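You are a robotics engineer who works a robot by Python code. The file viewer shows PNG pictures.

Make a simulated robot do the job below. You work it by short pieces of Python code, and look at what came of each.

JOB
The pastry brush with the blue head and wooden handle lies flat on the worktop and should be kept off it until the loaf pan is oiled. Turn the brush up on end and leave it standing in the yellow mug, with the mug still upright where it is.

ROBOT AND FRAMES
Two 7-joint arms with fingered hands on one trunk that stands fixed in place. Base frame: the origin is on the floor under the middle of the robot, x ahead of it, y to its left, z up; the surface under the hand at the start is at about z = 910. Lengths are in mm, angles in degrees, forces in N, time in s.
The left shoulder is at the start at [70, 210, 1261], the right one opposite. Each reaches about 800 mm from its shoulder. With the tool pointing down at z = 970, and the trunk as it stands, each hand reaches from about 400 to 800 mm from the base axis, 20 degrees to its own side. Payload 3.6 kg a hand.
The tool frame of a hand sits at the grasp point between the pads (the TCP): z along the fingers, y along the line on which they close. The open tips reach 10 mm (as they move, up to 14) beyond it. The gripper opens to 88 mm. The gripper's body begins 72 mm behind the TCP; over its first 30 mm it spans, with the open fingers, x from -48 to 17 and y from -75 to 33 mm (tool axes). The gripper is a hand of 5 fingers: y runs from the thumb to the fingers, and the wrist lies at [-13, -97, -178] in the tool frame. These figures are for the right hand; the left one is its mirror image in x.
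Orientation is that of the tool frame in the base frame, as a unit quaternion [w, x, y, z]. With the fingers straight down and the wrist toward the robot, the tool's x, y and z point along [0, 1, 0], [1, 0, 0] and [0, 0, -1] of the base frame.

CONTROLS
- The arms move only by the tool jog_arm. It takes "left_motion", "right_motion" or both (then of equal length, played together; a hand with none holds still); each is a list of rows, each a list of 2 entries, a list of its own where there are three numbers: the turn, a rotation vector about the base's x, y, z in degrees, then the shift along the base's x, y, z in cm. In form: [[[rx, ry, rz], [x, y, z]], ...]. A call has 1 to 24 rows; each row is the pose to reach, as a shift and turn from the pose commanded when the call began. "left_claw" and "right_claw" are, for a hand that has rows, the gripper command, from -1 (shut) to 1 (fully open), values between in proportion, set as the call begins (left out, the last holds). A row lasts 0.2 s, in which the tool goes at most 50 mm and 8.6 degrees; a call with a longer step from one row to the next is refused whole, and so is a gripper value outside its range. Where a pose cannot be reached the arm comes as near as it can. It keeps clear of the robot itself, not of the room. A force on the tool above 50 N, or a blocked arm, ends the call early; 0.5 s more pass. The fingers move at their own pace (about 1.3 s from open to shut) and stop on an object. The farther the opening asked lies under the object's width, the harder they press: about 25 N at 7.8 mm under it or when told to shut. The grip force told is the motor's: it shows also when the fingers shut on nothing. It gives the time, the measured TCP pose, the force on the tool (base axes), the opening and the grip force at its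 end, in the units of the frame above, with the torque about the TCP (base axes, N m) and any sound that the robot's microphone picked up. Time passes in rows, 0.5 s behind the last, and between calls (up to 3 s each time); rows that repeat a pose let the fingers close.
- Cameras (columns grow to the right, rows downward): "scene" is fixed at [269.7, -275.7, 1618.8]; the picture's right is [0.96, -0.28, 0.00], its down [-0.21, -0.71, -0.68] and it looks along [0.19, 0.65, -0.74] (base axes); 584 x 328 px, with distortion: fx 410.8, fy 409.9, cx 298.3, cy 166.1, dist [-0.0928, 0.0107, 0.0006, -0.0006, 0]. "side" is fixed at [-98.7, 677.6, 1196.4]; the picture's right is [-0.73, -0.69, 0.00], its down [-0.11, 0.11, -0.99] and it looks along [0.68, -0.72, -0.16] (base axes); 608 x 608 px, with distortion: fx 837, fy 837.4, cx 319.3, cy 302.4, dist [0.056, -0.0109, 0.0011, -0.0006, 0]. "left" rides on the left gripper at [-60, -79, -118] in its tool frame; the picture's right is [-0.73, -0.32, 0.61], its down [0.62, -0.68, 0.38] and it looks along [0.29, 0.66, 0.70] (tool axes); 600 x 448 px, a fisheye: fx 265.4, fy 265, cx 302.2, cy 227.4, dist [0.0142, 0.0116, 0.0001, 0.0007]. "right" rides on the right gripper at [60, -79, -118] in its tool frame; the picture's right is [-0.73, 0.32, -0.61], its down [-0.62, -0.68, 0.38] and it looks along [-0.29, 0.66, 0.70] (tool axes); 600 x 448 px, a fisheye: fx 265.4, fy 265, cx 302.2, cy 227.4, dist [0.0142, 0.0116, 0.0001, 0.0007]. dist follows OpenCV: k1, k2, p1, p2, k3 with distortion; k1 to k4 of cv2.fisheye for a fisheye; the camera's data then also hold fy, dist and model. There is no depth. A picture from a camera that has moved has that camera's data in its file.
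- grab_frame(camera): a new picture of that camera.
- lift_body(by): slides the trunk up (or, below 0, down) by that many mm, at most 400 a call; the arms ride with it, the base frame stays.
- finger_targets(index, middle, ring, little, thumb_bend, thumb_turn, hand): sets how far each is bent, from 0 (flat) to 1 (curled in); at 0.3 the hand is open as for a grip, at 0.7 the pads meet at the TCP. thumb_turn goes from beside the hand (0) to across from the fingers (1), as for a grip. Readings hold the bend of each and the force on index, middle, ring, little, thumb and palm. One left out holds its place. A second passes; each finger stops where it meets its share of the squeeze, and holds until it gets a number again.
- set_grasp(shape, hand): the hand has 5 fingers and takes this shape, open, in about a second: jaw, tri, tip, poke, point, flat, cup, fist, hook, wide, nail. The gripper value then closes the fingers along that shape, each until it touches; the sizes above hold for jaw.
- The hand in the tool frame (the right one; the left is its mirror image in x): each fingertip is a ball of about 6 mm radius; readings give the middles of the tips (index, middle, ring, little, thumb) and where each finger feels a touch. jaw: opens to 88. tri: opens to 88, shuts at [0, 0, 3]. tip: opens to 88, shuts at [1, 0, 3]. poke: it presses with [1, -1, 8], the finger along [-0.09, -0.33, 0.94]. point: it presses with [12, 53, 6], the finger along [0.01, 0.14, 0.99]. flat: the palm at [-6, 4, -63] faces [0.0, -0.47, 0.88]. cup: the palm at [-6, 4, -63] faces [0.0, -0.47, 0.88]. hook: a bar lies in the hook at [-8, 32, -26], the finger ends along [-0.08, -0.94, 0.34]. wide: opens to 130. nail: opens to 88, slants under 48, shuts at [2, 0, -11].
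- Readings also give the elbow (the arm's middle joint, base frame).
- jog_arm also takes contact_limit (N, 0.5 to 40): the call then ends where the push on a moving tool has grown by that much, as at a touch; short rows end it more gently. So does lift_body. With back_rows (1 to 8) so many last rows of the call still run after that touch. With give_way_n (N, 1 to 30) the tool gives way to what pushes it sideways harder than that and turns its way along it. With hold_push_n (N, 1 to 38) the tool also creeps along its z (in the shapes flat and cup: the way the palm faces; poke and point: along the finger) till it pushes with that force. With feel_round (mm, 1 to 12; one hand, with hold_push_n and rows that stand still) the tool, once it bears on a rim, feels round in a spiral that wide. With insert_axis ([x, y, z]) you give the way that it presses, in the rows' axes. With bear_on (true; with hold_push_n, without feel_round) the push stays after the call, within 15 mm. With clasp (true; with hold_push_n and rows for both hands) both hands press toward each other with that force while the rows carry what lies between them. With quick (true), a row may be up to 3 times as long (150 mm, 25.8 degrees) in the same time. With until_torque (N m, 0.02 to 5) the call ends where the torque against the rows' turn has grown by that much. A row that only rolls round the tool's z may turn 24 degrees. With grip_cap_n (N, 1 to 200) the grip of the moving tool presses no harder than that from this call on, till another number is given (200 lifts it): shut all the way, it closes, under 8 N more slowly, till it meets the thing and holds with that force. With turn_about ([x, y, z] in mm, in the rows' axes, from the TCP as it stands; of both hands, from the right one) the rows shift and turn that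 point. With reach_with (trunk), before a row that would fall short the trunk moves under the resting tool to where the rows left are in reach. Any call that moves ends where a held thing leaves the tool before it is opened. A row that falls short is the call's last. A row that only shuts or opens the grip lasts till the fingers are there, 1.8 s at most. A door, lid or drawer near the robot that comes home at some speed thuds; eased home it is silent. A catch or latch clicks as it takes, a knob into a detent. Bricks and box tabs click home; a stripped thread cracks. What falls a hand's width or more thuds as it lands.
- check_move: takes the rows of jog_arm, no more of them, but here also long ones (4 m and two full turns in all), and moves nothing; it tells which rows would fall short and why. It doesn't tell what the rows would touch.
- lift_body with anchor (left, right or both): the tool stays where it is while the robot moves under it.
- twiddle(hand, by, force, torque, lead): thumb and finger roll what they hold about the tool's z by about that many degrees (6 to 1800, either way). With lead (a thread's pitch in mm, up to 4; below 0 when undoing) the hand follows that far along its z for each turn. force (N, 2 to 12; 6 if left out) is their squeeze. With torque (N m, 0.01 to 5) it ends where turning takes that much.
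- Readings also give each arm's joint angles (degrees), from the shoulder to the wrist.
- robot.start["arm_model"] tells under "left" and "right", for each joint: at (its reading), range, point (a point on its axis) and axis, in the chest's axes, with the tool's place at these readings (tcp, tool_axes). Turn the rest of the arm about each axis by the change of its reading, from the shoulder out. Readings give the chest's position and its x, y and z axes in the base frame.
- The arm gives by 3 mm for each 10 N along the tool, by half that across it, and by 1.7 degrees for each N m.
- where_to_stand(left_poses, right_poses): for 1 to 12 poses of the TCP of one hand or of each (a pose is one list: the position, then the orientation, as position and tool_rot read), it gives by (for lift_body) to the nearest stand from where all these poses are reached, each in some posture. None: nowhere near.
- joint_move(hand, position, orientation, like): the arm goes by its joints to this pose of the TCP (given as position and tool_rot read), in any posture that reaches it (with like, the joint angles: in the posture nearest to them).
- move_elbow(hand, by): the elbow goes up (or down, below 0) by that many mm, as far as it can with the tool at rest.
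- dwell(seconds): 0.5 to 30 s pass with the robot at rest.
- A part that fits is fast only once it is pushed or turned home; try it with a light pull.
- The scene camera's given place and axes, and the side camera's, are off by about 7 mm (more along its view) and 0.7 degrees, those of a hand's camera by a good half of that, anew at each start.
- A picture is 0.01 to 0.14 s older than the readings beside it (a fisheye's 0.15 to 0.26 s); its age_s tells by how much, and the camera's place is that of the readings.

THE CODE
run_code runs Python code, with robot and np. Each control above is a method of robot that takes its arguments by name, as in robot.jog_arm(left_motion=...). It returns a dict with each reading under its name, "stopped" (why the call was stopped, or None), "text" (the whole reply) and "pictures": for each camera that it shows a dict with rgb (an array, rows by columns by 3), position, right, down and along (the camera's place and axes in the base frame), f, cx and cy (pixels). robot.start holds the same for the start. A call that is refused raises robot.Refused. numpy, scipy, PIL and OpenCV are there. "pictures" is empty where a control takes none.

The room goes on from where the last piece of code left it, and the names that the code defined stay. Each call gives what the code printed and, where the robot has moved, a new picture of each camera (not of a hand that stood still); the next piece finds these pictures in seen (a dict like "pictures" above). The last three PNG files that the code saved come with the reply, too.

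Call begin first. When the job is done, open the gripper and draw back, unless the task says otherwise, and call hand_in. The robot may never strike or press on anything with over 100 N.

Request:
begin()

```text
The code runs in /workdir/runs/start0.
time_s: 0.0
left_position: [421.4, 369.8, 1206.7]
left_tool_rot: [0.0, 0.707, 0.707, -0.001]
left_force: [0.0, -0.5, 0.9]
left_torque: [-0.02, 0.03, 0.01]
left_gripper_width: 87.7
left_grip_force: 0.2
left_shape: jaw
left_bend: [0.3, 0.3, 0.3, 0.3, 0.3, 0.97]
left_finger forces: [0.0, 0.1, 0.0, 0.0, 0.1, 0.0]
left_fingertips: [[-5.7, 49.0, 1.9], [9.1, 50.7, 3.5], [23.8, 50.4, -0.2], [35.7, 48.6, -16.3], [-0.5, -50.3, 0.9]]
left_joint angles: [50.0, 93.0, -25.4, 125.0, 85.2, -78.1, 34.5]
left_elbow: [84.2, 514.1, 1281.8]
right_position: [580.8, 4.4, 1210.3]
right_tool_rot: [0.0, 0.707, 0.707, -0.001]
right_force: [-0.5, 0.4, -0.1]
right_torque: [0.0, -0.03, 0.02]
right_gripper_width: 87.7
right_grip_force: 0.2
right_shape: jaw
right_bend: [0.3, 0.3, 0.3, 0.3, 0.3, 0.97]
right_finger forces: [0.0, 0.1, 0.1, 0.0, 0.0, 0.0]
right_fingertips: [[5.1, 49.6, 2.1], [-8.9, 49.9, 3.7], [-22.7, 50.0, -0.6], [-36.1, 47.0, -15.8], [0.0, -50.9, 0.5]]
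right_joint angles: [109.8, 17.2, -93.3, 86.8, -106.2, 80.9, -108.6]
right_elbow: [354.2, -271.4, 1361.6]
trunk travel left (down, up): [-797.0, 143.0]
chest position: [2.6, 2.3, 1261.2]
chest axes: [[1.0, -0.0002, -0.0025], [0.0002, 1.0, -0.0014], [0.0025, 0.0014, 1.0]]
at 0 s; pictures: scene, right, left, side
```

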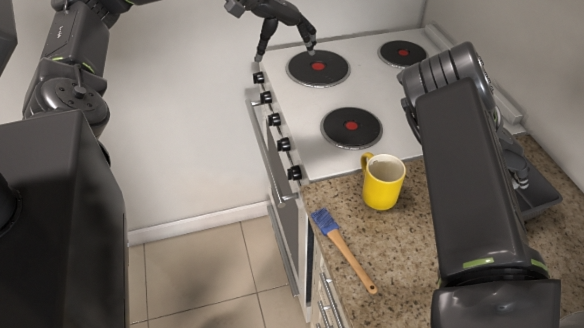

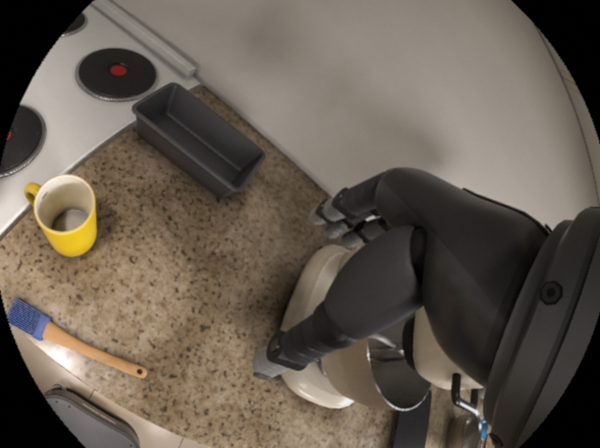

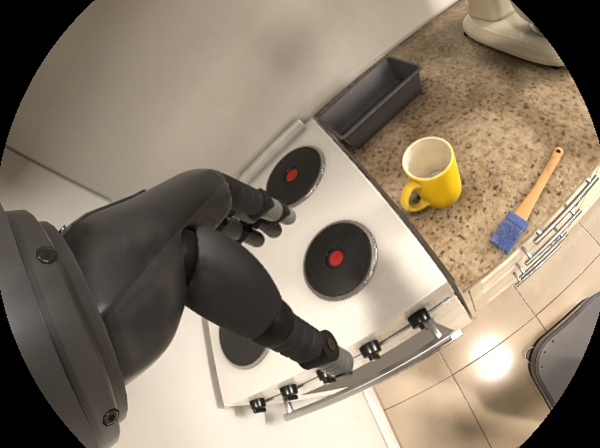

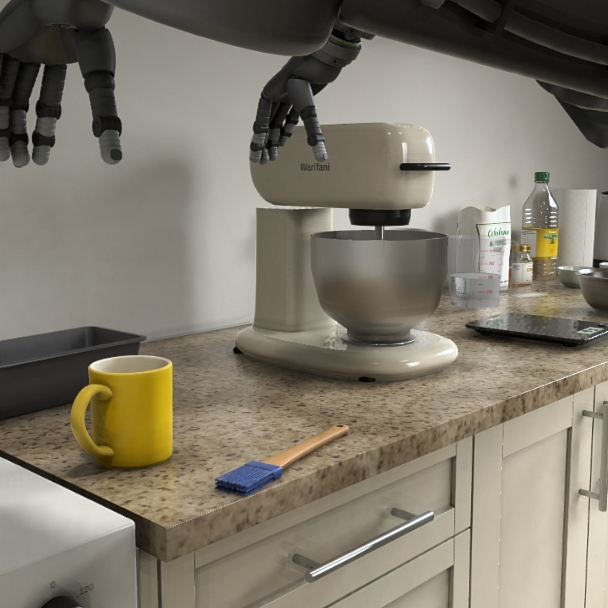

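```python
import numpy as np, cv2
from PIL import Image
from scipy.spatial.transform import Rotation as Rot
np.set_printoptions(precision=2, suppress=True, linewidth=160)
S=robot.start
print(S.keys())
for k,v in S['pictures'].items():
    print(k,{a:(b if a!='rgb' else b.shape) for a,b in v.items()})
print(S['arm_model'])
def crop(p,box,scale,name):
    im=Image.fromarray(p['rgb']).crop(box)
    im=im.resize((im.width*scale,im.height*scale),Image.BICUBIC); im.save(name)
P0=S['pictures']
crop(P0['side'],(50,330,370,520),4,'a.png')
crop(P0['scene'],(280,130,440,310),6,'b.png')
crop(P0['left'],(380,110,600,280),5,'c.png')
```

```text
dict_keys(['stopped', 'text', 'time_s', 'left_position', 'left_tool_rot', 'left_force', 'left_torque', 'left_gripper_width', 'left_grip_force', 'left_shape', 'left_bend', 'left_finger forces', 'left_fingertips', 'left_joint angles', 'left_elbow', 'right_position', 'right_tool_rot', 'right_force', 'right_torque', 'right_gripper_width', 'right_grip_force', 'right_shape', 'right_bend', 'right_finger forces', 'right_fingertips', 'right_joint angles', 'right_elbow', 'trunk travel left (down, up)', 'chest position', 'chest axes', 'pictures', 'arm_model'])
scene {'position': array([ 269.7, -275.7, 1618.8]), 'right': array([ 0.96, -0.28,  0.  ]), 'down': array([-0.21, -0.71, -0.68]), 'along': array([ 0.19,  0.65, -0.74]), 'f': 410.8, 'cx': 298.3, 'cy': 166.1, 'fy': 409.9, 'dist': array([-0.09,  0.01,  0.  , -0.  ,  0.  ]), 'model': 'radial', 'age_s': 0.038, 'rgb': (328, 584, 3)}
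right {'position': array([ 501.5,   64. , 1327.9]), 'right': array([ 0.32, -0.73,  0.61]), 'down': array([-0.68, -0.62, -0.38]), 'along': array([ 0.66, -0.29, -0.7 ]), 'f': 265.4, 'cx': 302.2, 'cy': 227.4, 'fy': 265.0, 'dist': array([0.01, 0.01, 0.  , 0.  ]), 'model': 'fisheye', 'age_s': 0.222, 'rgb': (448, 600, 3)}
left {'position': array([ 344. ,  310.3, 1324.8]), 'right': array([-0.32, -0.73, -0.61]), 'down': array([-0.68,  0.62, -0.38]), 'along': array([ 0.66,  0.29, -0.7 ]), 'f': 265.4, 'cx': 302.2, 'cy': 227.4, 'fy': 265.0, 'dist': array([0.01, 0.01, 0.  , 0.  ]), 'model': 'fisheye', 'age_s': 0.16, 'rgb': (448, 600, 3)}
side {'position': array([ -98.7,  677.6, 1196.4]), 'right': array([-0.73, -0.69,  0.  ]), 'down': array([-0.11,  0.11, -0.99]), 'along': array([ 0.68, -0.72, -0.16]), 'f': 837.0, 'cx': 319.3, 'cy': 302.4, 'fy': 837.4, 'dist': array([ 0.06, -0.01,  0.  , -0.  ,  0.  ]), 'model': 'radial', 'age_s': 0.044, 'rgb': (608, 608, 3)}
{'left': {'at': [49.97, 92.98, -25.37, 124.98, 85.16, -78.14, 34.47], 'range': [[-66.0, 170.0], [-23.0, 147.0], [-147.0, 147.0], [2.0, 144.0], [-164.0, 164.0], [-81.0, 81.0], [-172.0, 172.0]], 'point': [[66.9, 140.6, 0.5], [66.9, 208.5, 0.6], [63.2, 300.4, 3.8], [81.0, 515.5, 23.5], [166.7, 488.0, 61.4], [318.5, 378.1, 125.4], [351.8, 378.2, 81.7]], 'axis': [[0.0, -1.0, -0.0014], [0.6412, -0.0011, 0.7673], [0.0399, -0.9986, -0.0348], [0.4176, 0.0483, -0.9073], [-0.7667, 0.5547, -0.3233], [-0.4507, -0.8236, -0.3442], [-0.6051, -0.0016, 0.7962]], 'slides': [False, False, False, False, False, False, False], 'tcp': [416.1, 365.9, -52.0], 'tool_axes': [[0.0002, 1.0, 0.0022], [1.0, -0.0002, 0.0041], [0.0041, 0.0022, -1.0]]}, 'right': {'at': [109.77, 17.22, -93.26, 86.84, -106.23, 80.92, -108.58], 'range': [[-66.0, 170.0], [-23.0, 147.0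], [-147.0, 147.0], [2.0, 144.0], [-164.0, 164.0], [-81.0, 81.0], [-172.0, 172.0]], 'point': [[66.9, -144.1, 0.1], [66.9, -212.1, 0.0], [149.5, -239.3, 29.9], [351.0, -275.2, 101.1], [408.9, -198.2, 116.6], [477.5, -12.9, 129.8], [510.8, -12.8, 86.0]], 'axis': [[0.0, -1.0, -0.0014], [0.3405, 0.0013, -0.9402], [0.8981, -0.2965, 0.3249], [-0.3242, 0.053, 0.9445], [0.3462, 0.9358, 0.0663], [-0.7547, 0.3198, -0.5729], [0.605, 0.0013, -0.7962]], 'slides': [False, False, False, False, False, False, False], 'tcp': [575.1, 0.0, -47.6], 'tool_axes': [[0.0002, 1.0, 0.0018], [1.0, -0.0002, 0.004], [0.004, 0.0018, -1.0]]}}
at 0 s; pictures: a.png, b.png, c.png
```

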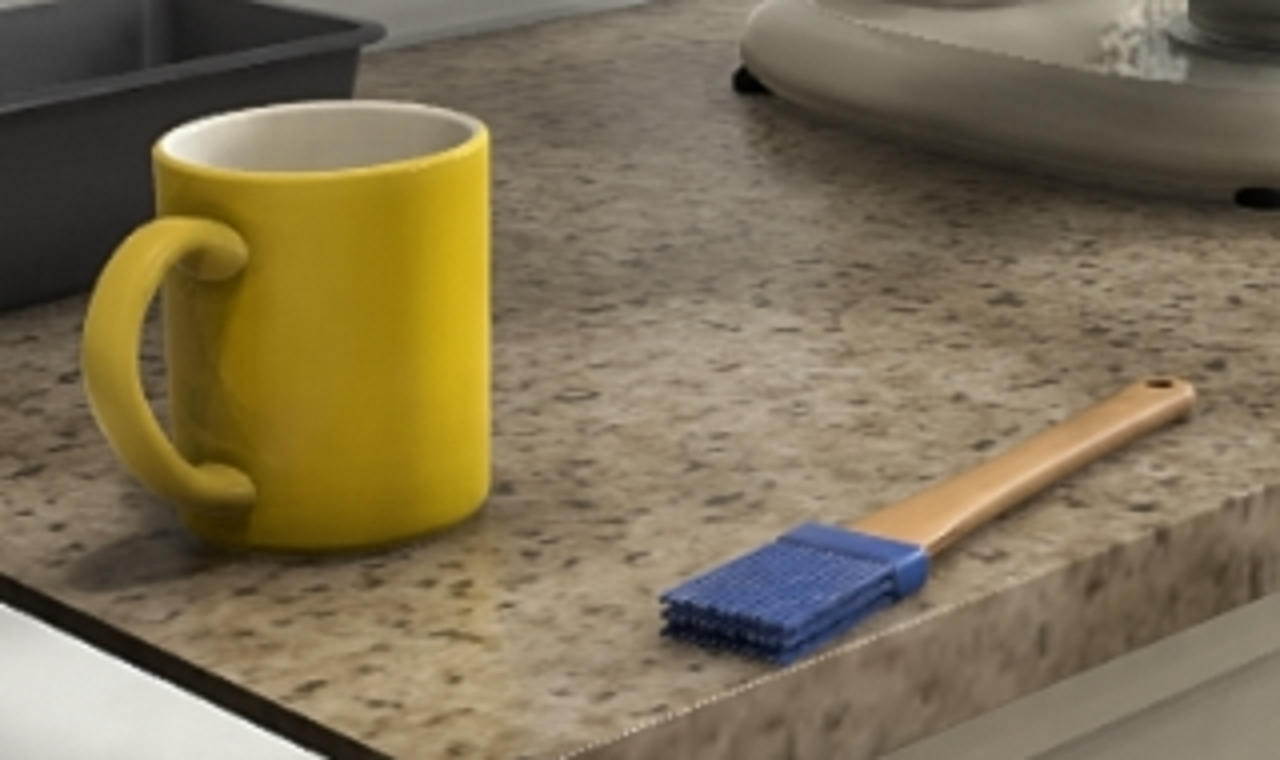

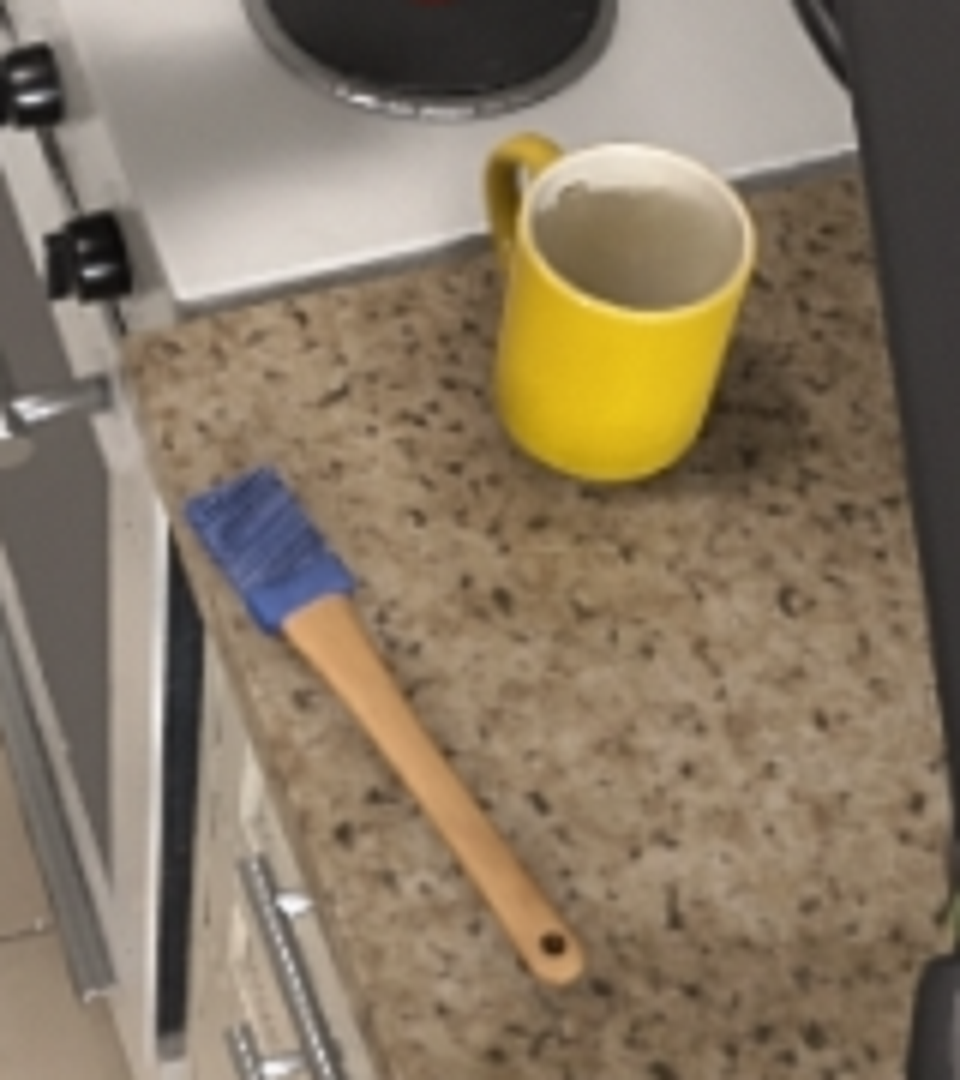

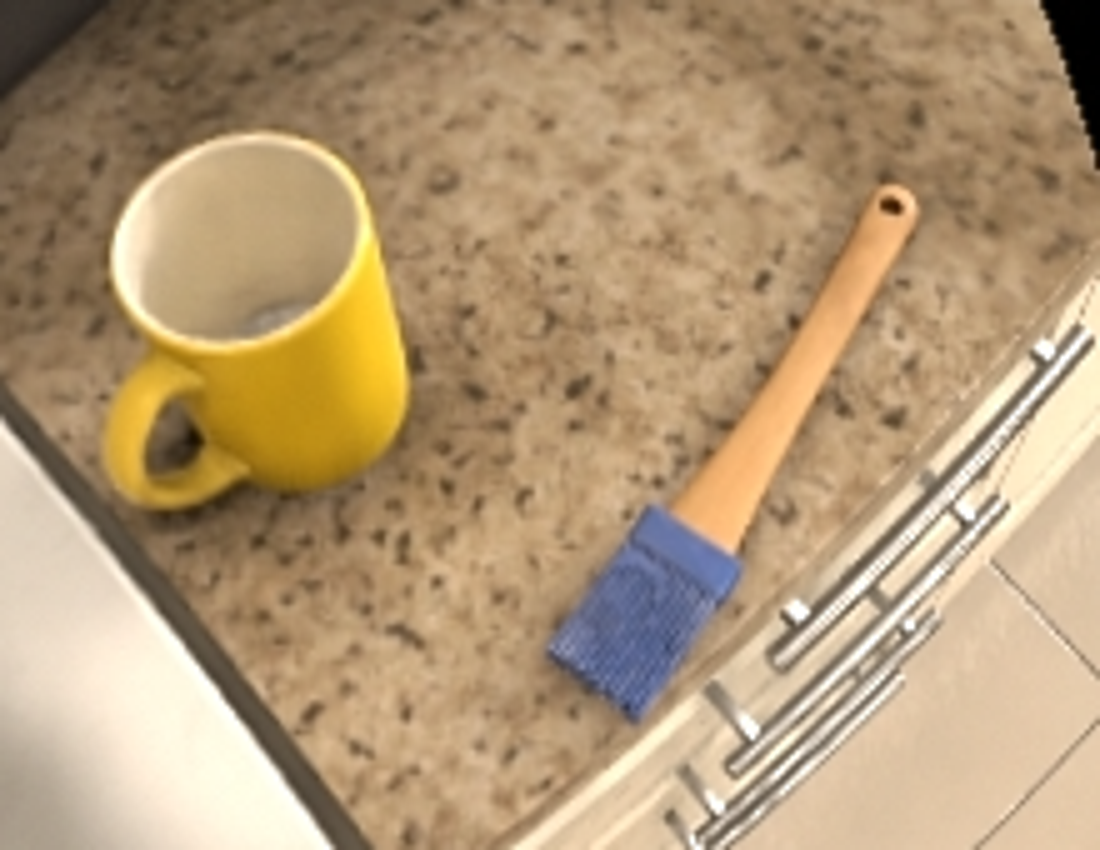

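```python
def ray(p,u,v):
    K=np.array([[p['f'],0,p['cx']],[0,p['fy'],p['cy']],[0,0,1]])
    pt=np.array([[[u,v]]],float)
    if p['model']=='fisheye': n=cv2.fisheye.undistortPoints(pt,K,np.array(p['dist'],float))[0,0]
    else: n=cv2.undistortPoints(pt,K,np.array(p['dist'],float))[0,0]
    d=n[0]*p['right']+n[1]*p['down']+p['along']
    return np.array(p['position'],float), d/np.linalg.norm(d)
def onz(p,u,v,z):
    o,d=ray(p,u,v); return o+d*(z-o[2])/d[2]
def proj(p,X):
    X=np.atleast_2d(np.array(X,float))-p['position']
    M=np.array([p['right'],p['down'],p['along']]).T
    c=np.linalg.solve(M,X.T).T
    K=np.array([[p['f'],0,p['cx']],[0,p['fy'],p['cy']],[0,0,1]])
    if p['model']=='fisheye':
        r=np.hypot(c[:,0],c[:,1]); th=np.arctan2(r,c[:,2]); k=p['dist']
        td=th*(1+k[0]*th**2+k[1]*th**4+k[2]*th**6+k[3]*th**8)
        return np.c_[p['f']*td*c[:,0]/r+p['cx'],p['fy']*td*c[:,1]/r+p['cy']]
    return cv2.projectPoints(c.reshape(-1,1,3),np.zeros(3),np.zeros(3),K,np.array(p['dist'],float))[0][:,0]
def tri(obs):
    A=np.zeros((3,3));b=np.zeros(3);rs=[]
    for p,u,v in obs:
        o,d=ray(p,u,v);M=np.eye(3)-np.outer(d,d);A+=M;b+=M@o;rs.append((o,M))
    X=np.linalg.solve(A,b)
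    return X,[round(float(np.linalg.norm(M@(X-o))),1) for o,M in rs]
def cp(box,s,x,y): return (box[0]+(x+.5)/s-.5, box[1]+(y+.5)/s-.5)
print(repr(P0['scene']['right']*100),P0['scene']['dist']*100)
A=lambda x,y:(P0['side'],*cp((50,330),4,x,y))
B=lambda x,y:(P0['scene'],*cp((280,130),6,x,y))
C=lambda x,y:(P0['left'],*cp((380,110),5,x,y))
crop(P0['right'],(0,160,200,400),5,'d.png')
print('hole',tri([A(1160,384),B(553,943),C(893,206),(P0['right'],140.5,372)]))
print('neck',tri([A(890,538),B(312,604),C(703,528)]))
print('corner far',tri([A(662,598),B(265,467),C(550,652)]))
print('corner near',tri([A(785,630),B(183,505),C(637,715)]))
print('mug rim c',tri([A(322,139),B(638,232),C(242,240),(P0['right'],64.5,203)]))
for f,pts in ((B,[(520,222),(755,245),(630,143),(645,322)]),(C,[(110,255),(370,225),(255,130),(220,350)])):
    print([onz(*f(*q),1015) for q in pts])
```

```text
array([ 95.9 , -28.33,   0.  ]) [-9.28  1.07  0.06 -0.06  0.  ]
hole (array([488.82,  16.47, 920.15]), [5.7, 7.7, 3.8, 7.1])
neck (array([461.16, 151.26, 918.36]), [0.6, 5.0, 5.5])
corner far (array([466.26, 214.03, 917.44]), [3.7, 4.5, 6.6])
corner near (array([433.35, 206.57, 917.07]), [3.2, 4.6, 6.4])
mug rim c (array([ 591.04,  214.98, 1004.68]), [4.4, 9.6, 2.8, 9.0])
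[array([ 556.37,  215.5 , 1015.  ]), array([ 627.54,  183.71, 1015.  ]), array([ 607.28,  238.92, 1015.  ]), array([ 578.11,  163.55, 1015.  ])]
[array([ 608.38,  247.44, 1015.  ]), array([ 554.96,  188.4 , 1015.  ]), array([ 608.45,  186.47, 1015.  ]), array([ 556.33,  245.65, 1015.  ])]
at 0 s; pictures: d.png
```

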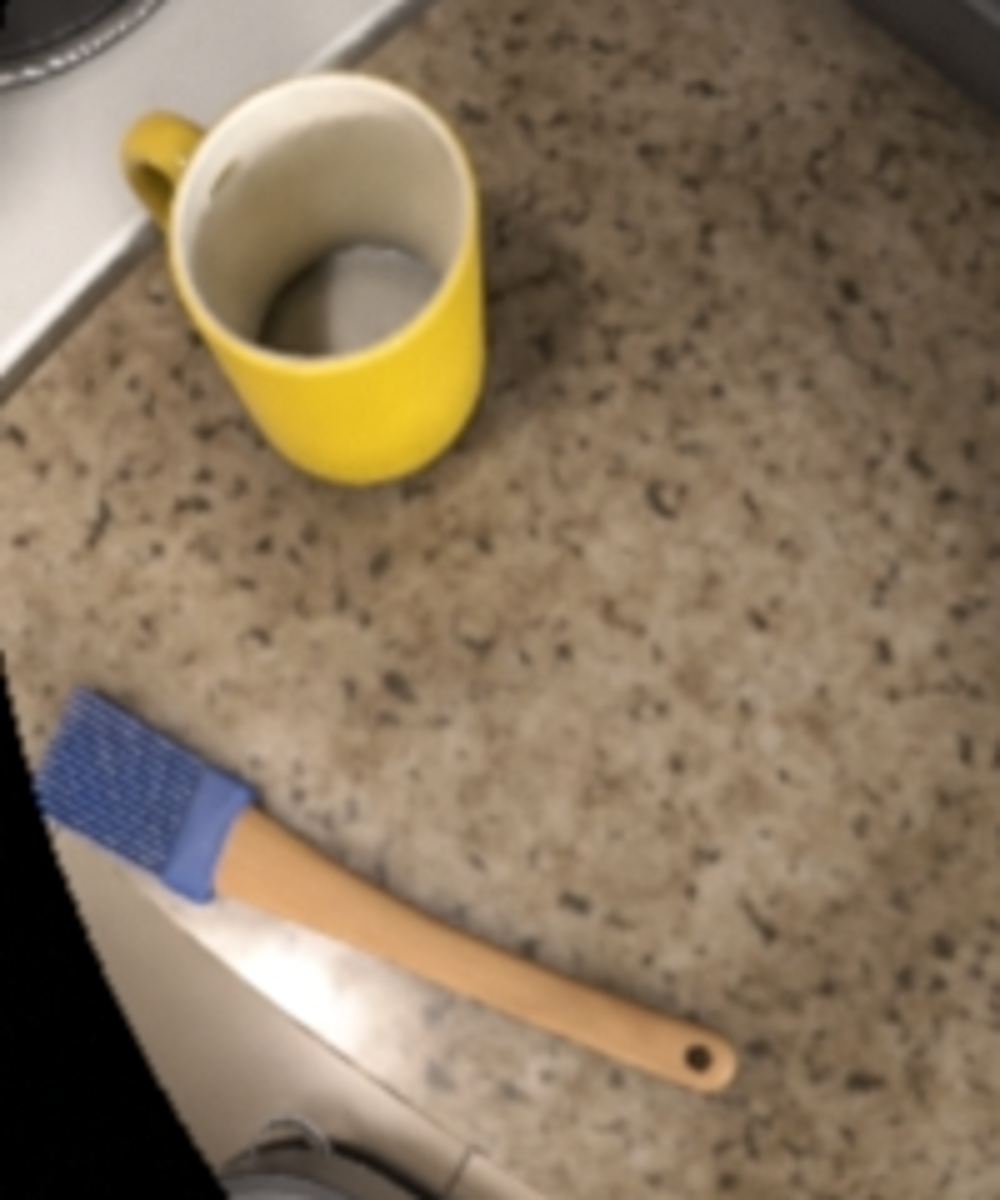

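```python
last=dict(S)
def q2R(q): return Rot.from_quat([q[1],q[2],q[3],q[0]])
def R2q(R): q=R.as_quat(); return [float(q[3]),float(q[0]),float(q[1]),float(q[2])]
def pose(h): return np.array(last[h+'_position'],float), q2R(last[h+'_tool_rot'])
def axes(x,z):
    x=np.array(x,float);z=np.array(z,float);z/=np.linalg.norm(z);x-=z*(x@z);x/=np.linalg.norm(x)
    return Rot.from_matrix(np.c_[x,np.cross(z,x),z])
def Rz(a): return Rot.from_euler('z',a,degrees=True)
def row(p0,R0,p,R): return [[float(a) for a in (R*R0.inv()).as_rotvec(degrees=True)],[float(a) for a in (np.array(p)-p0)/10]]
Rdown=axes([0,1,0],[0,0,-1])
Rg=Rz(11.3)*Rdown
for h in ('left','right'):
    p0,R0=pose(h)
    g=[470,100,915]
    print(h,'grasp',robot.check_move(**{h+'_motion':[row(p0,R0,[470,100,1100],Rg),row(p0,R0,g,Rg)]})['text'])
    for sx in (1,-1):
        for yaw in (-90,-60,-30,0,30,60,90):
            R=axes([0,0,sx],Rz(yaw).apply([1,0,0]))
            r=robot.where_to_stand(**{h+'_poses':[[590,215,1060]+R2q(R),[590,215,1190]+R2q(R)]})
            print(h,'x up' if sx>0 else 'x down',yaw,r['text'][:150].replace('\n',' | '))
```

```text
left grasp every row is in reach
left fingertips at the last pose, as now bent (base frame): [[518.0, 103.0, 913.0], [517.0, 117.0, 912.0], [514.0, 131.0, 915.0], [509.0, 143.0, 931.0], [420.0, 89.0, 914.0]]
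left x up -90 by: None
left x up -60 by: None
left x up -30 by: -100.0
left x up 0 by: 0.0
left x up 30 by: 0.0
left x up 60 by: 0.0
left x up 90 by: 0.0
left x down -90 by: -100.0
left x down -60 by: 0.0
left x down -30 by: 0.0
left x down 0 by: 0.0
left x down 30 by: None
left x down 60 by: None
left x down 90 by: None
right grasp every row is in reach
right fingertips at the last pose, as now bent (base frame): [[516.0, 112.0, 914.0], [520.0, 99.0, 913.0], [522.0, 85.0, 916.0], [523.0, 72.0, 932.0], [420.0, 88.0, 915.0]]
right x up -90 by: None
right x up -60 by: None
right x up -30 by: None
right x up 0 by: None
right x up 30 by: None
right x up 60 by: -100.0
right x up 90 by: -100.0
right x down -90 by: None
right x down -60 by: None
right x down -30 by: None
right x down 0 by: -100.0
right x down 30 by: -100.0
right x down 60 by: -100.0
right x down 90 by: None
at 0 s; pictures: scene, side
```

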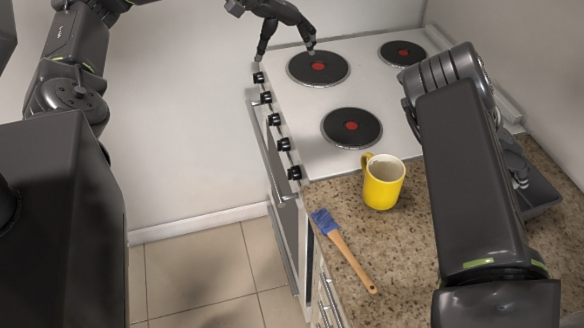

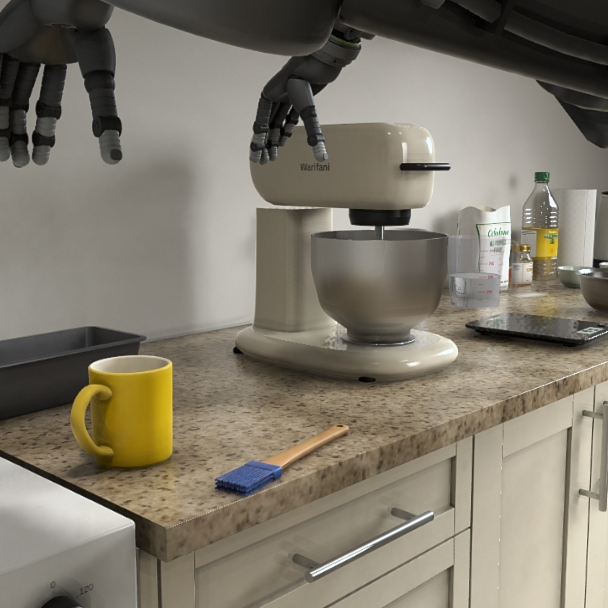

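```python
s=P0['side']
for n,uv in dict(foot1=(367,381),foot2=(237,352),basefront=(455,362),corner=(165,528),edge2=(600,362),mugbase=(130,467)).items(): print(n,onz(s,*uv,908))
for uv in [(465,30),(500,56),(560,66),(470,290),(590,180)]: print('L',onz(P0['left'],*uv,910))
for uv in [(283,375),(340,408),(325,248)]: print('R',onz(P0['right'],*uv,920))
AM=S['arm_model']
def fk(h,q,chest=None):
    m=AM[h]; R=np.eye(3); t=np.zeros(3); pts=[]
    for i in range(7):
        a=np.array(m['axis'][i]); p=np.array(m['point'][i])
        pts.append(R@p+t)
        Ri=Rot.from_rotvec(a/np.linalg.norm(a)*np.radians(q[i]-m['at'][i])).as_matrix()
        t=R@(p-Ri@p)+t; R=R@Ri
    c=np.array(last['chest position'] if chest is None else chest); Ca=np.array(last['chest axes']).T
    return Ca@(R@np.array(m['tcp'])+t)+c, Rot.from_matrix(Ca@R@np.array(m['tool_axes']).T), np.array([Ca@p+c for p in pts])
print(fk('left',AM['left']['at']))
from scipy.optimize import least_squares
def ik(h,p,R,q0,w=0.02):
    lo,hi=np.array(AM[h]['range']).T
    def f(q):
        a,b,_=fk(h,q)
        return np.r_[a-p,3*(b*R.inv()).as_rotvec(degrees=True),w*(q-q0),1.0*((q-(lo+hi)/2)/((hi-lo)/2))**5]
    r=least_squares(f,np.clip(q0,lo+.1,hi-.1),bounds=(lo,hi))
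    return r.x,np.linalg.norm(r.fun[:6])
q=np.array(AM['left']['at'])
qg,e=ik('left',[465,125,915],Rg,q);print('grasp',qg,e,fk('left',qg)[2][[3,5]])
for sx,yaws in ((1,(0,30,45,60,90)),(-1,(-60,-45,-30,0))):
    for yaw in yaws:
        for z in (1060,1190):
            R=axes([0,0,sx],Rz(yaw).apply([1,0,0]))
            qq,e=ik('left',[590,215,z],R,qg);print(sx,yaw,z,qq.round(0),round(e,1),fk('left',qq)[2][[3,5]].round(0).tolist())
```

```text
foot1 [ 628.82 -186.75  908.  ]
foot2 [ 901.1  -186.34  908.  ]
basefront [ 607.11 -367.79  908.  ]
corner [438.6 292.8 908. ]
edge2 [ 449.44 -520.24  908.  ]
mugbase [579.73 231.22 908.  ]
L [ 901.64 -202.38  910.  ]
L [ 740.83 -144.37  910.  ]
L [ 607.42 -193.97  910.  ]
L [420.56 285.28 910.  ]
L [414.93  14.69 910.  ]
R [ 587.6  -193.29  920.  ]
R [ 573.61 -350.7   920.  ]
R [ 883.44 -179.99  920.  ]
(array([ 418.64,  368.04, 1207.65]), Rotation.from_matrix(array([[ 0.,  1.,  0.],
                            [ 1., -0.,  0.],
                            [ 0.,  0., -1.]])), array([[  69.53,  142.89, 1261.34],
       [  69.54,  210.79, 1261.34],
       [  65.87,  302.69, 1264.42],
       [  83.76,  517.82, 1283.78],
       [ 169.55,  490.35, 1321.5 ],
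       [ 321.49,  380.51, 1385.27],
       [ 354.68,  380.54, 1341.49]]))
grasp [  70.96   41.35 -101.99  118.83   27.52  -81.    101.07] 0.0911190240980238 [[ 303.08  392.11 1174.42]
 [ 367.61  118.53 1092.8 ]]
1 0 1060 [  88.   62. -124.  107.  -83.  -35.   73.] 0.0 [[232.0, 472.0, 1239.0], [412.0, 312.0, 1073.0]]
1 0 1190 [ 85.  73. -96. 117. -52. -12.  47.] 0.0 [[188.0, 495.0, 1249.0], [412.0, 312.0, 1203.0]]
1 30 1060 [  84.   51. -121.  115.  -34.  -67.   32.] 0.0 [[278.0, 435.0, 1225.0], [388.0, 210.0, 1073.0]]
1 30 1190 [ 102.   58. -116.  126.  -13.  -62.   19.] 0.0 [[254.0, 456.0, 1288.0], [388.0, 210.0, 1203.0]]
1 45 1060 [  70.   46. -102.  113.  -27.  -81.   19.] 0.0 [[289.0, 410.0, 1176.0], [396.0, 158.0, 1073.0]]
1 45 1190 [ 78.  50. -88. 123. -11. -81.   2.] 0.1 [[283.0, 428.0, 1216.0], [396.0, 158.0, 1203.0]]
1 60 1060 [ 36.  30. -57. 106. -42. -81.  -9.] 0.1 [[245.0, 345.0, 1046.0], [417.0, 110.0, 1073.0]]
1 60 1190 [ 36.  19. -36. 116. -37. -81. -39.] 0.1 [[264.0, 296.0, 1038.0], [417.0, 109.0, 1202.0]]
1 90 1060 [ 112.    5. -147.   88.   57.  -81.   50.] 68.6 [[364.0, 220.0, 1352.0], [503.0, 66.0, 1146.0]]
1 90 1190 [ 131.    5. -147.   96.   65.  -81.   43.] 55.5 [[318.0, 220.0, 1444.0], [485.0, 60.0, 1264.0]]
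-1 -60 1060 [ 53.  64. -83. 102. 109.  28.  53.] 0.1 [[199.0, 474.0, 1168.0], [417.0, 321.0, 1047.0]]
-1 -60 1190 [ 26.  57. -25. 114.  25. -19. 128.] 0.0 [[169.0, 463.0, 1115.0], [417.0, 321.0, 1177.0]]
-1 -45 1060 [  4.  25.  -8. 109.   2. -19. 113.] 0.0 [[117.0, 337.0, 984.0], [396.0, 272.0, 1047.0]]
-1 -45 1190 [ 21.  47. -21. 122.   1. -40. 140.] 0.0 [[173.0, 430.0, 1071.0], [396.0, 272.0, 1177.0]]
-1 -30 1060 [ 16.  42. -38. 112. -42. -50. 172.] 0.1 [[159.0, 403.0, 1038.0], [388.0, 220.0, 1047.0]]
-1 -30 1190 [ 37.  52. -44. 125. -17. -64. 163.] 0.0 [[208.0, 441.0, 1111.0], [388.0, 220.0, 1177.0]]
-1 0 1060 [ 20.  20. -38. 104. -58. -79. 164.] 0.0 [[190.0, 300.0, 992.0], [412.0, 118.0, 1047.0]]
-1 0 1190 [ 26.  11. -26. 116. -53. -80. 137.] 0.0 [[225.0, 256.0, 999.0], [412.0, 118.0, 1177.0]]
at 0 s; pictures: none, as the robot has not moved
```

```python
cmd={h:pose(h) for h in ('left','right')}
def show(r,h='left'):
    ks=['position','tool_rot','force','torque','gripper_width','grip_force','finger forces','fingertips','joint angles','elbow']
    print('t',r.get('time_s'),'stopped:',r['stopped'])
    for k in ks: print('  ',k,r.get(h+'_'+k))
    extra=[l for l in r['text'].split('\n') if not l.startswith(('left_','right_','time_s','chest axes','trunk'))]
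    print('  ',extra)
def upd(r):
    last.update({k:v for k,v in r.items() if k!='pictures'}); return r
def path(h,p,R,step=25,astep=6,ease=True,start=None):
    p0,R0=start or pose(h); p=np.array(p,float); rv=(R*R0.inv()).as_rotvec(degrees=True)
    n=int(max(1,np.ceil(np.linalg.norm(p-p0)/step),np.ceil(np.linalg.norm(rv)/astep)))
    return [[[float(a) for a in rv*t],[float(a) for a in (p-p0)*t/10]] for t in np.arange(1,n+1)/n]
def go(h,p,R,step=25,astep=6,check=True,quiet=False,**kw):
    rows=path(h,p,R,step,astep)
    assert len(rows)<=24,len(rows)
    if check:
        t=robot.check_move(**{h+'_motion':rows})['text']
        if not t.startswith('every row is in reach'):
            print('NOT MOVED:',t); return None
    r=upd(robot.jog_arm(**{h+'_motion':rows},**kw))
    if not quiet: show(r,h)
    return r
r=go('right',[460,-150,1040],Rz(55)*Rdown,step=20,astep=4)
```

```text
NOT MOVED: right hand would fall short: row 14 (row 14: joint 7 at its end (1 is at the shoulder); short by 3.0 mm and 1.0 degrees; another posture of the arm reaches the last pose; with reach_with the robot looks for a place from which the rows are in reach)
right fingertips at the last pose, as now bent (base frame): [[483.0, -109.0, 1039.0], [495.0, -116.0, 1038.0], [506.0, -124.0, 1041.0], [516.0, -134.0, 1057.0], [430.0, -193.0, 1040.0]]
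at 0 s; pictures: scene, side
```

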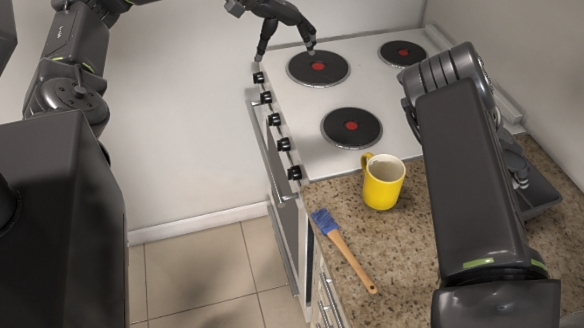

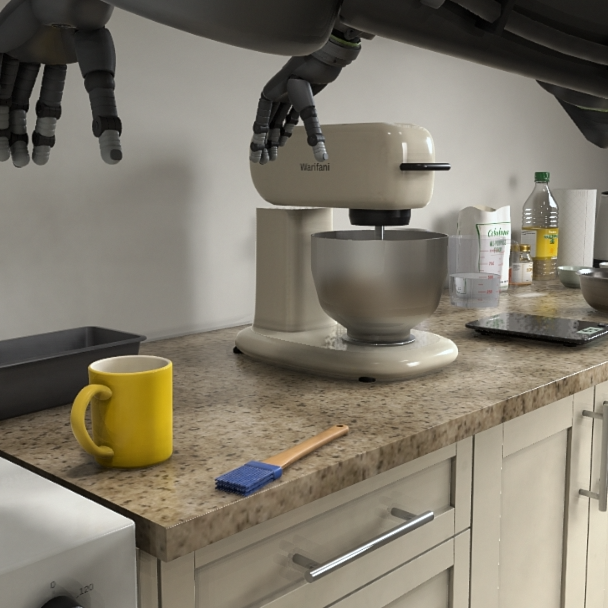

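```python
r=go('right',[460,-150,1040],Rz(45)*Rdown,step=20,astep=4)
```

```text
t 4.0 stopped: None
   position [460.0, -151.1, 1041.1]
   tool_rot [0.001, 0.384, 0.923, 0.0]
   force [-0.8, -0.8, 0.6]
   torque [0.0, 0.01, 0.02]
   gripper_width 87.7
   grip_force 0.0
   finger forces [0.0, 0.0, 0.1, 0.0, 0.0, 0.0]
   fingertips [[5.1, 49.6, 2.1], [-8.9, 49.9, 3.7], [-22.7, 50.0, -0.6], [-36.1, 47.0, -15.8], [0.0, -50.9, 0.5]]
   joint angles [103.0, 61.0, -113.9, 124.4, -107.9, 41.5, -153.8]
   elbow [238.4, -463.9, 1288.7]
   ["right joints allow a turn about the tool's z of: [160.0, 0.0]", 'chest position: [3.7, 0.7, 1261.9]']
at 4 s; pictures: scene, right, side
```

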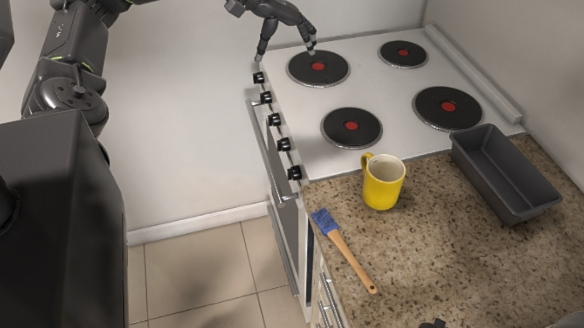

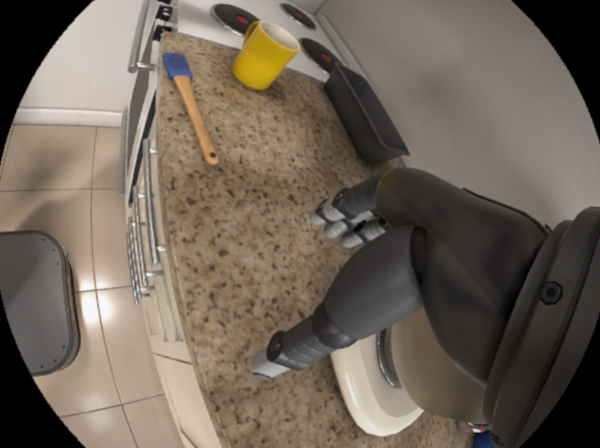

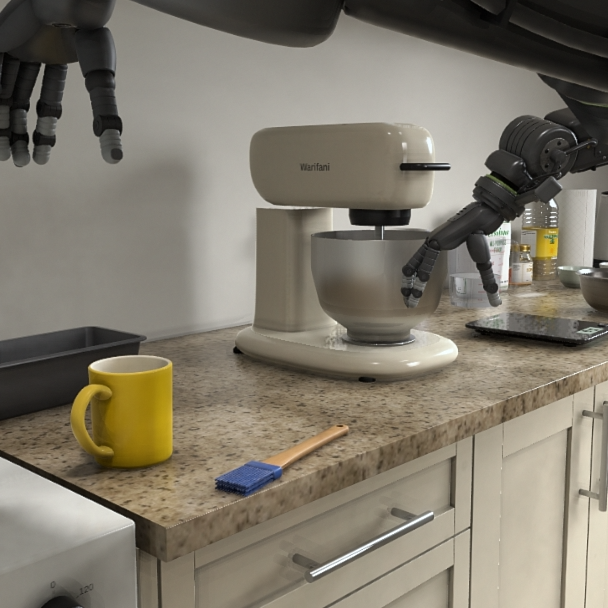

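```python
P1=dict(seen)
r=go('left',[465,130,1030],Rg,step=18,astep=4)
```

```text
t 8.8 stopped: None
   position [463.8, 130.5, 1028.9]
   tool_rot [0.0, 0.634, 0.773, 0.001]
   force [-1.6, 0.2, 0.1]
   torque [0.03, -0.01, 0.0]
   gripper_width 87.7
   grip_force 0.1
   finger forces [0.1, 0.0, 0.0, 0.0, 0.1, 0.0]
   fingertips [[-5.7, 49.0, 1.9], [9.1, 50.7, 3.5], [23.8, 50.4, -0.2], [35.7, 48.6, -16.3], [-0.5, -50.3, 0.9]]
   joint angles [102.7, 41.9, -115.3, 129.0, 49.2, -79.1, 106.8]
   elbow [313.2, 395.2, 1305.7]
   ["left joints allow a turn about the tool's z of: [60.0, -100.0]", 'chest position: [3.1, -0.9, 1261.5]']
at 9 s; pictures: scene, left, side
```

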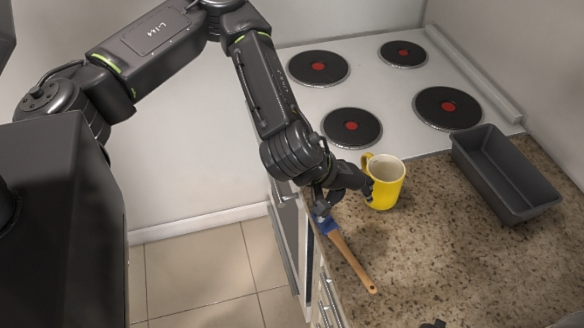

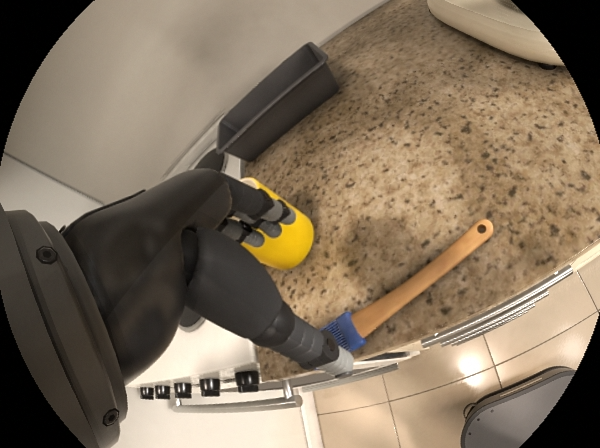

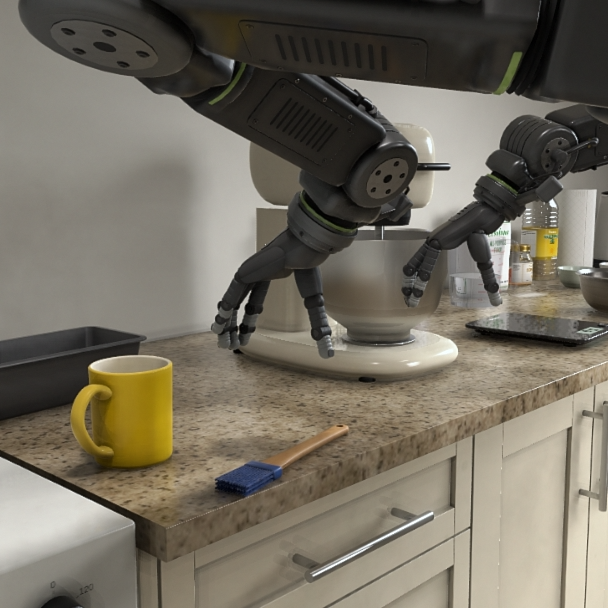

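```python
P2=dict(seen)
crop(P2['left'],(300,190,520,390),5,'a.png')
Z=[[0,0,0],[0,0,0]]
def claw(w,n=5,**kw):
    return upd(robot.jog_arm(left_motion=[Z]*n,left_claw=float(np.clip(w/44-1,-1,1)),**kw))
shots={}
for sh in ('jaw','tri','nail'):
    r=upd(robot.set_grasp(shape=sh,hand='left'))
    for w in (40,17):
        r=claw(w)
        print(sh,w,r['left_gripper_width'],r['left_fingertips'],r['left_bend'])
    shots[sh]=(robot.grab_frame(camera='side')['pictures']['side'],robot.grab_frame(camera='left')['pictures']['left'])
Image.fromarray(np.hstack([cv2.resize(shots[k][0]['rgb'][240:380,200:340],None,fx=3.5,fy=3.5,interpolation=cv2.INTER_CUBIC) for k in shots])).save('b.png')
Image.fromarray(np.hstack([cv2.resize(shots[k][1]['rgb'][170:370,200:400],None,fx=2.5,fy=2.5,interpolation=cv2.INTER_CUBIC) for k in shots])).save('c.png')
```

```text
jaw 40 40.3 [[-5.6, 26.0, 3.2], [8.6, 26.3, 2.5], [23.7, 27.0, 0.1], [35.7, 27.5, -10.4], [1.2, -27.1, 2.7]] [0.52, 0.52, 0.51, 0.52, 0.5, 1.0]
jaw 17 15.9 [[-4.9, 13.2, 3.2], [9.1, 14.0, 2.7], [23.1, 15.3, -0.2], [35.8, 17.2, -9.8], [-0.5, -15.3, 2.7]] [0.62, 0.63, 0.62, 0.62, 0.63, 1.0]
tri 40 40.2 [[-7.3, 25.8, 3.6], [6.7, 25.8, 3.1], [21.3, -5.4, -47.0], [30.1, -6.9, -51.9], [-0.2, -27.2, 2.1]] [0.52, 0.52, 0.95, 0.96, 0.51, 1.0]
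tri 17 15.2 [[-7.5, 14.5, 4.1], [6.4, 14.5, 3.8], [20.8, -6.7, -47.8], [31.1, -7.2, -51.9], [0.2, -15.0, 3.0]] [0.62, 0.62, 0.95, 0.96, 0.64, 1.0]
nail 40 41.0 [[-0.9, 25.6, -11.1], [7.0, -3.2, -40.3], [20.8, -6.7, -47.8], [30.4, -7.4, -51.6], [-0.7, -27.2, -11.3]] [0.6, 0.93, 0.95, 0.96, 0.38, 1.0]
nail 17 16.9 [[-1.7, 13.4, -9.8], [6.7, -2.8, -38.5], [21.0, -5.9, -45.6], [31.1, -6.8, -50.8], [-2.4, -15.6, -11.8]] [0.72, 0.93, 0.95, 0.96, 0.5, 1.0]
at 24 s; pictures: scene, left, side, a.png, b.png, c.png
```

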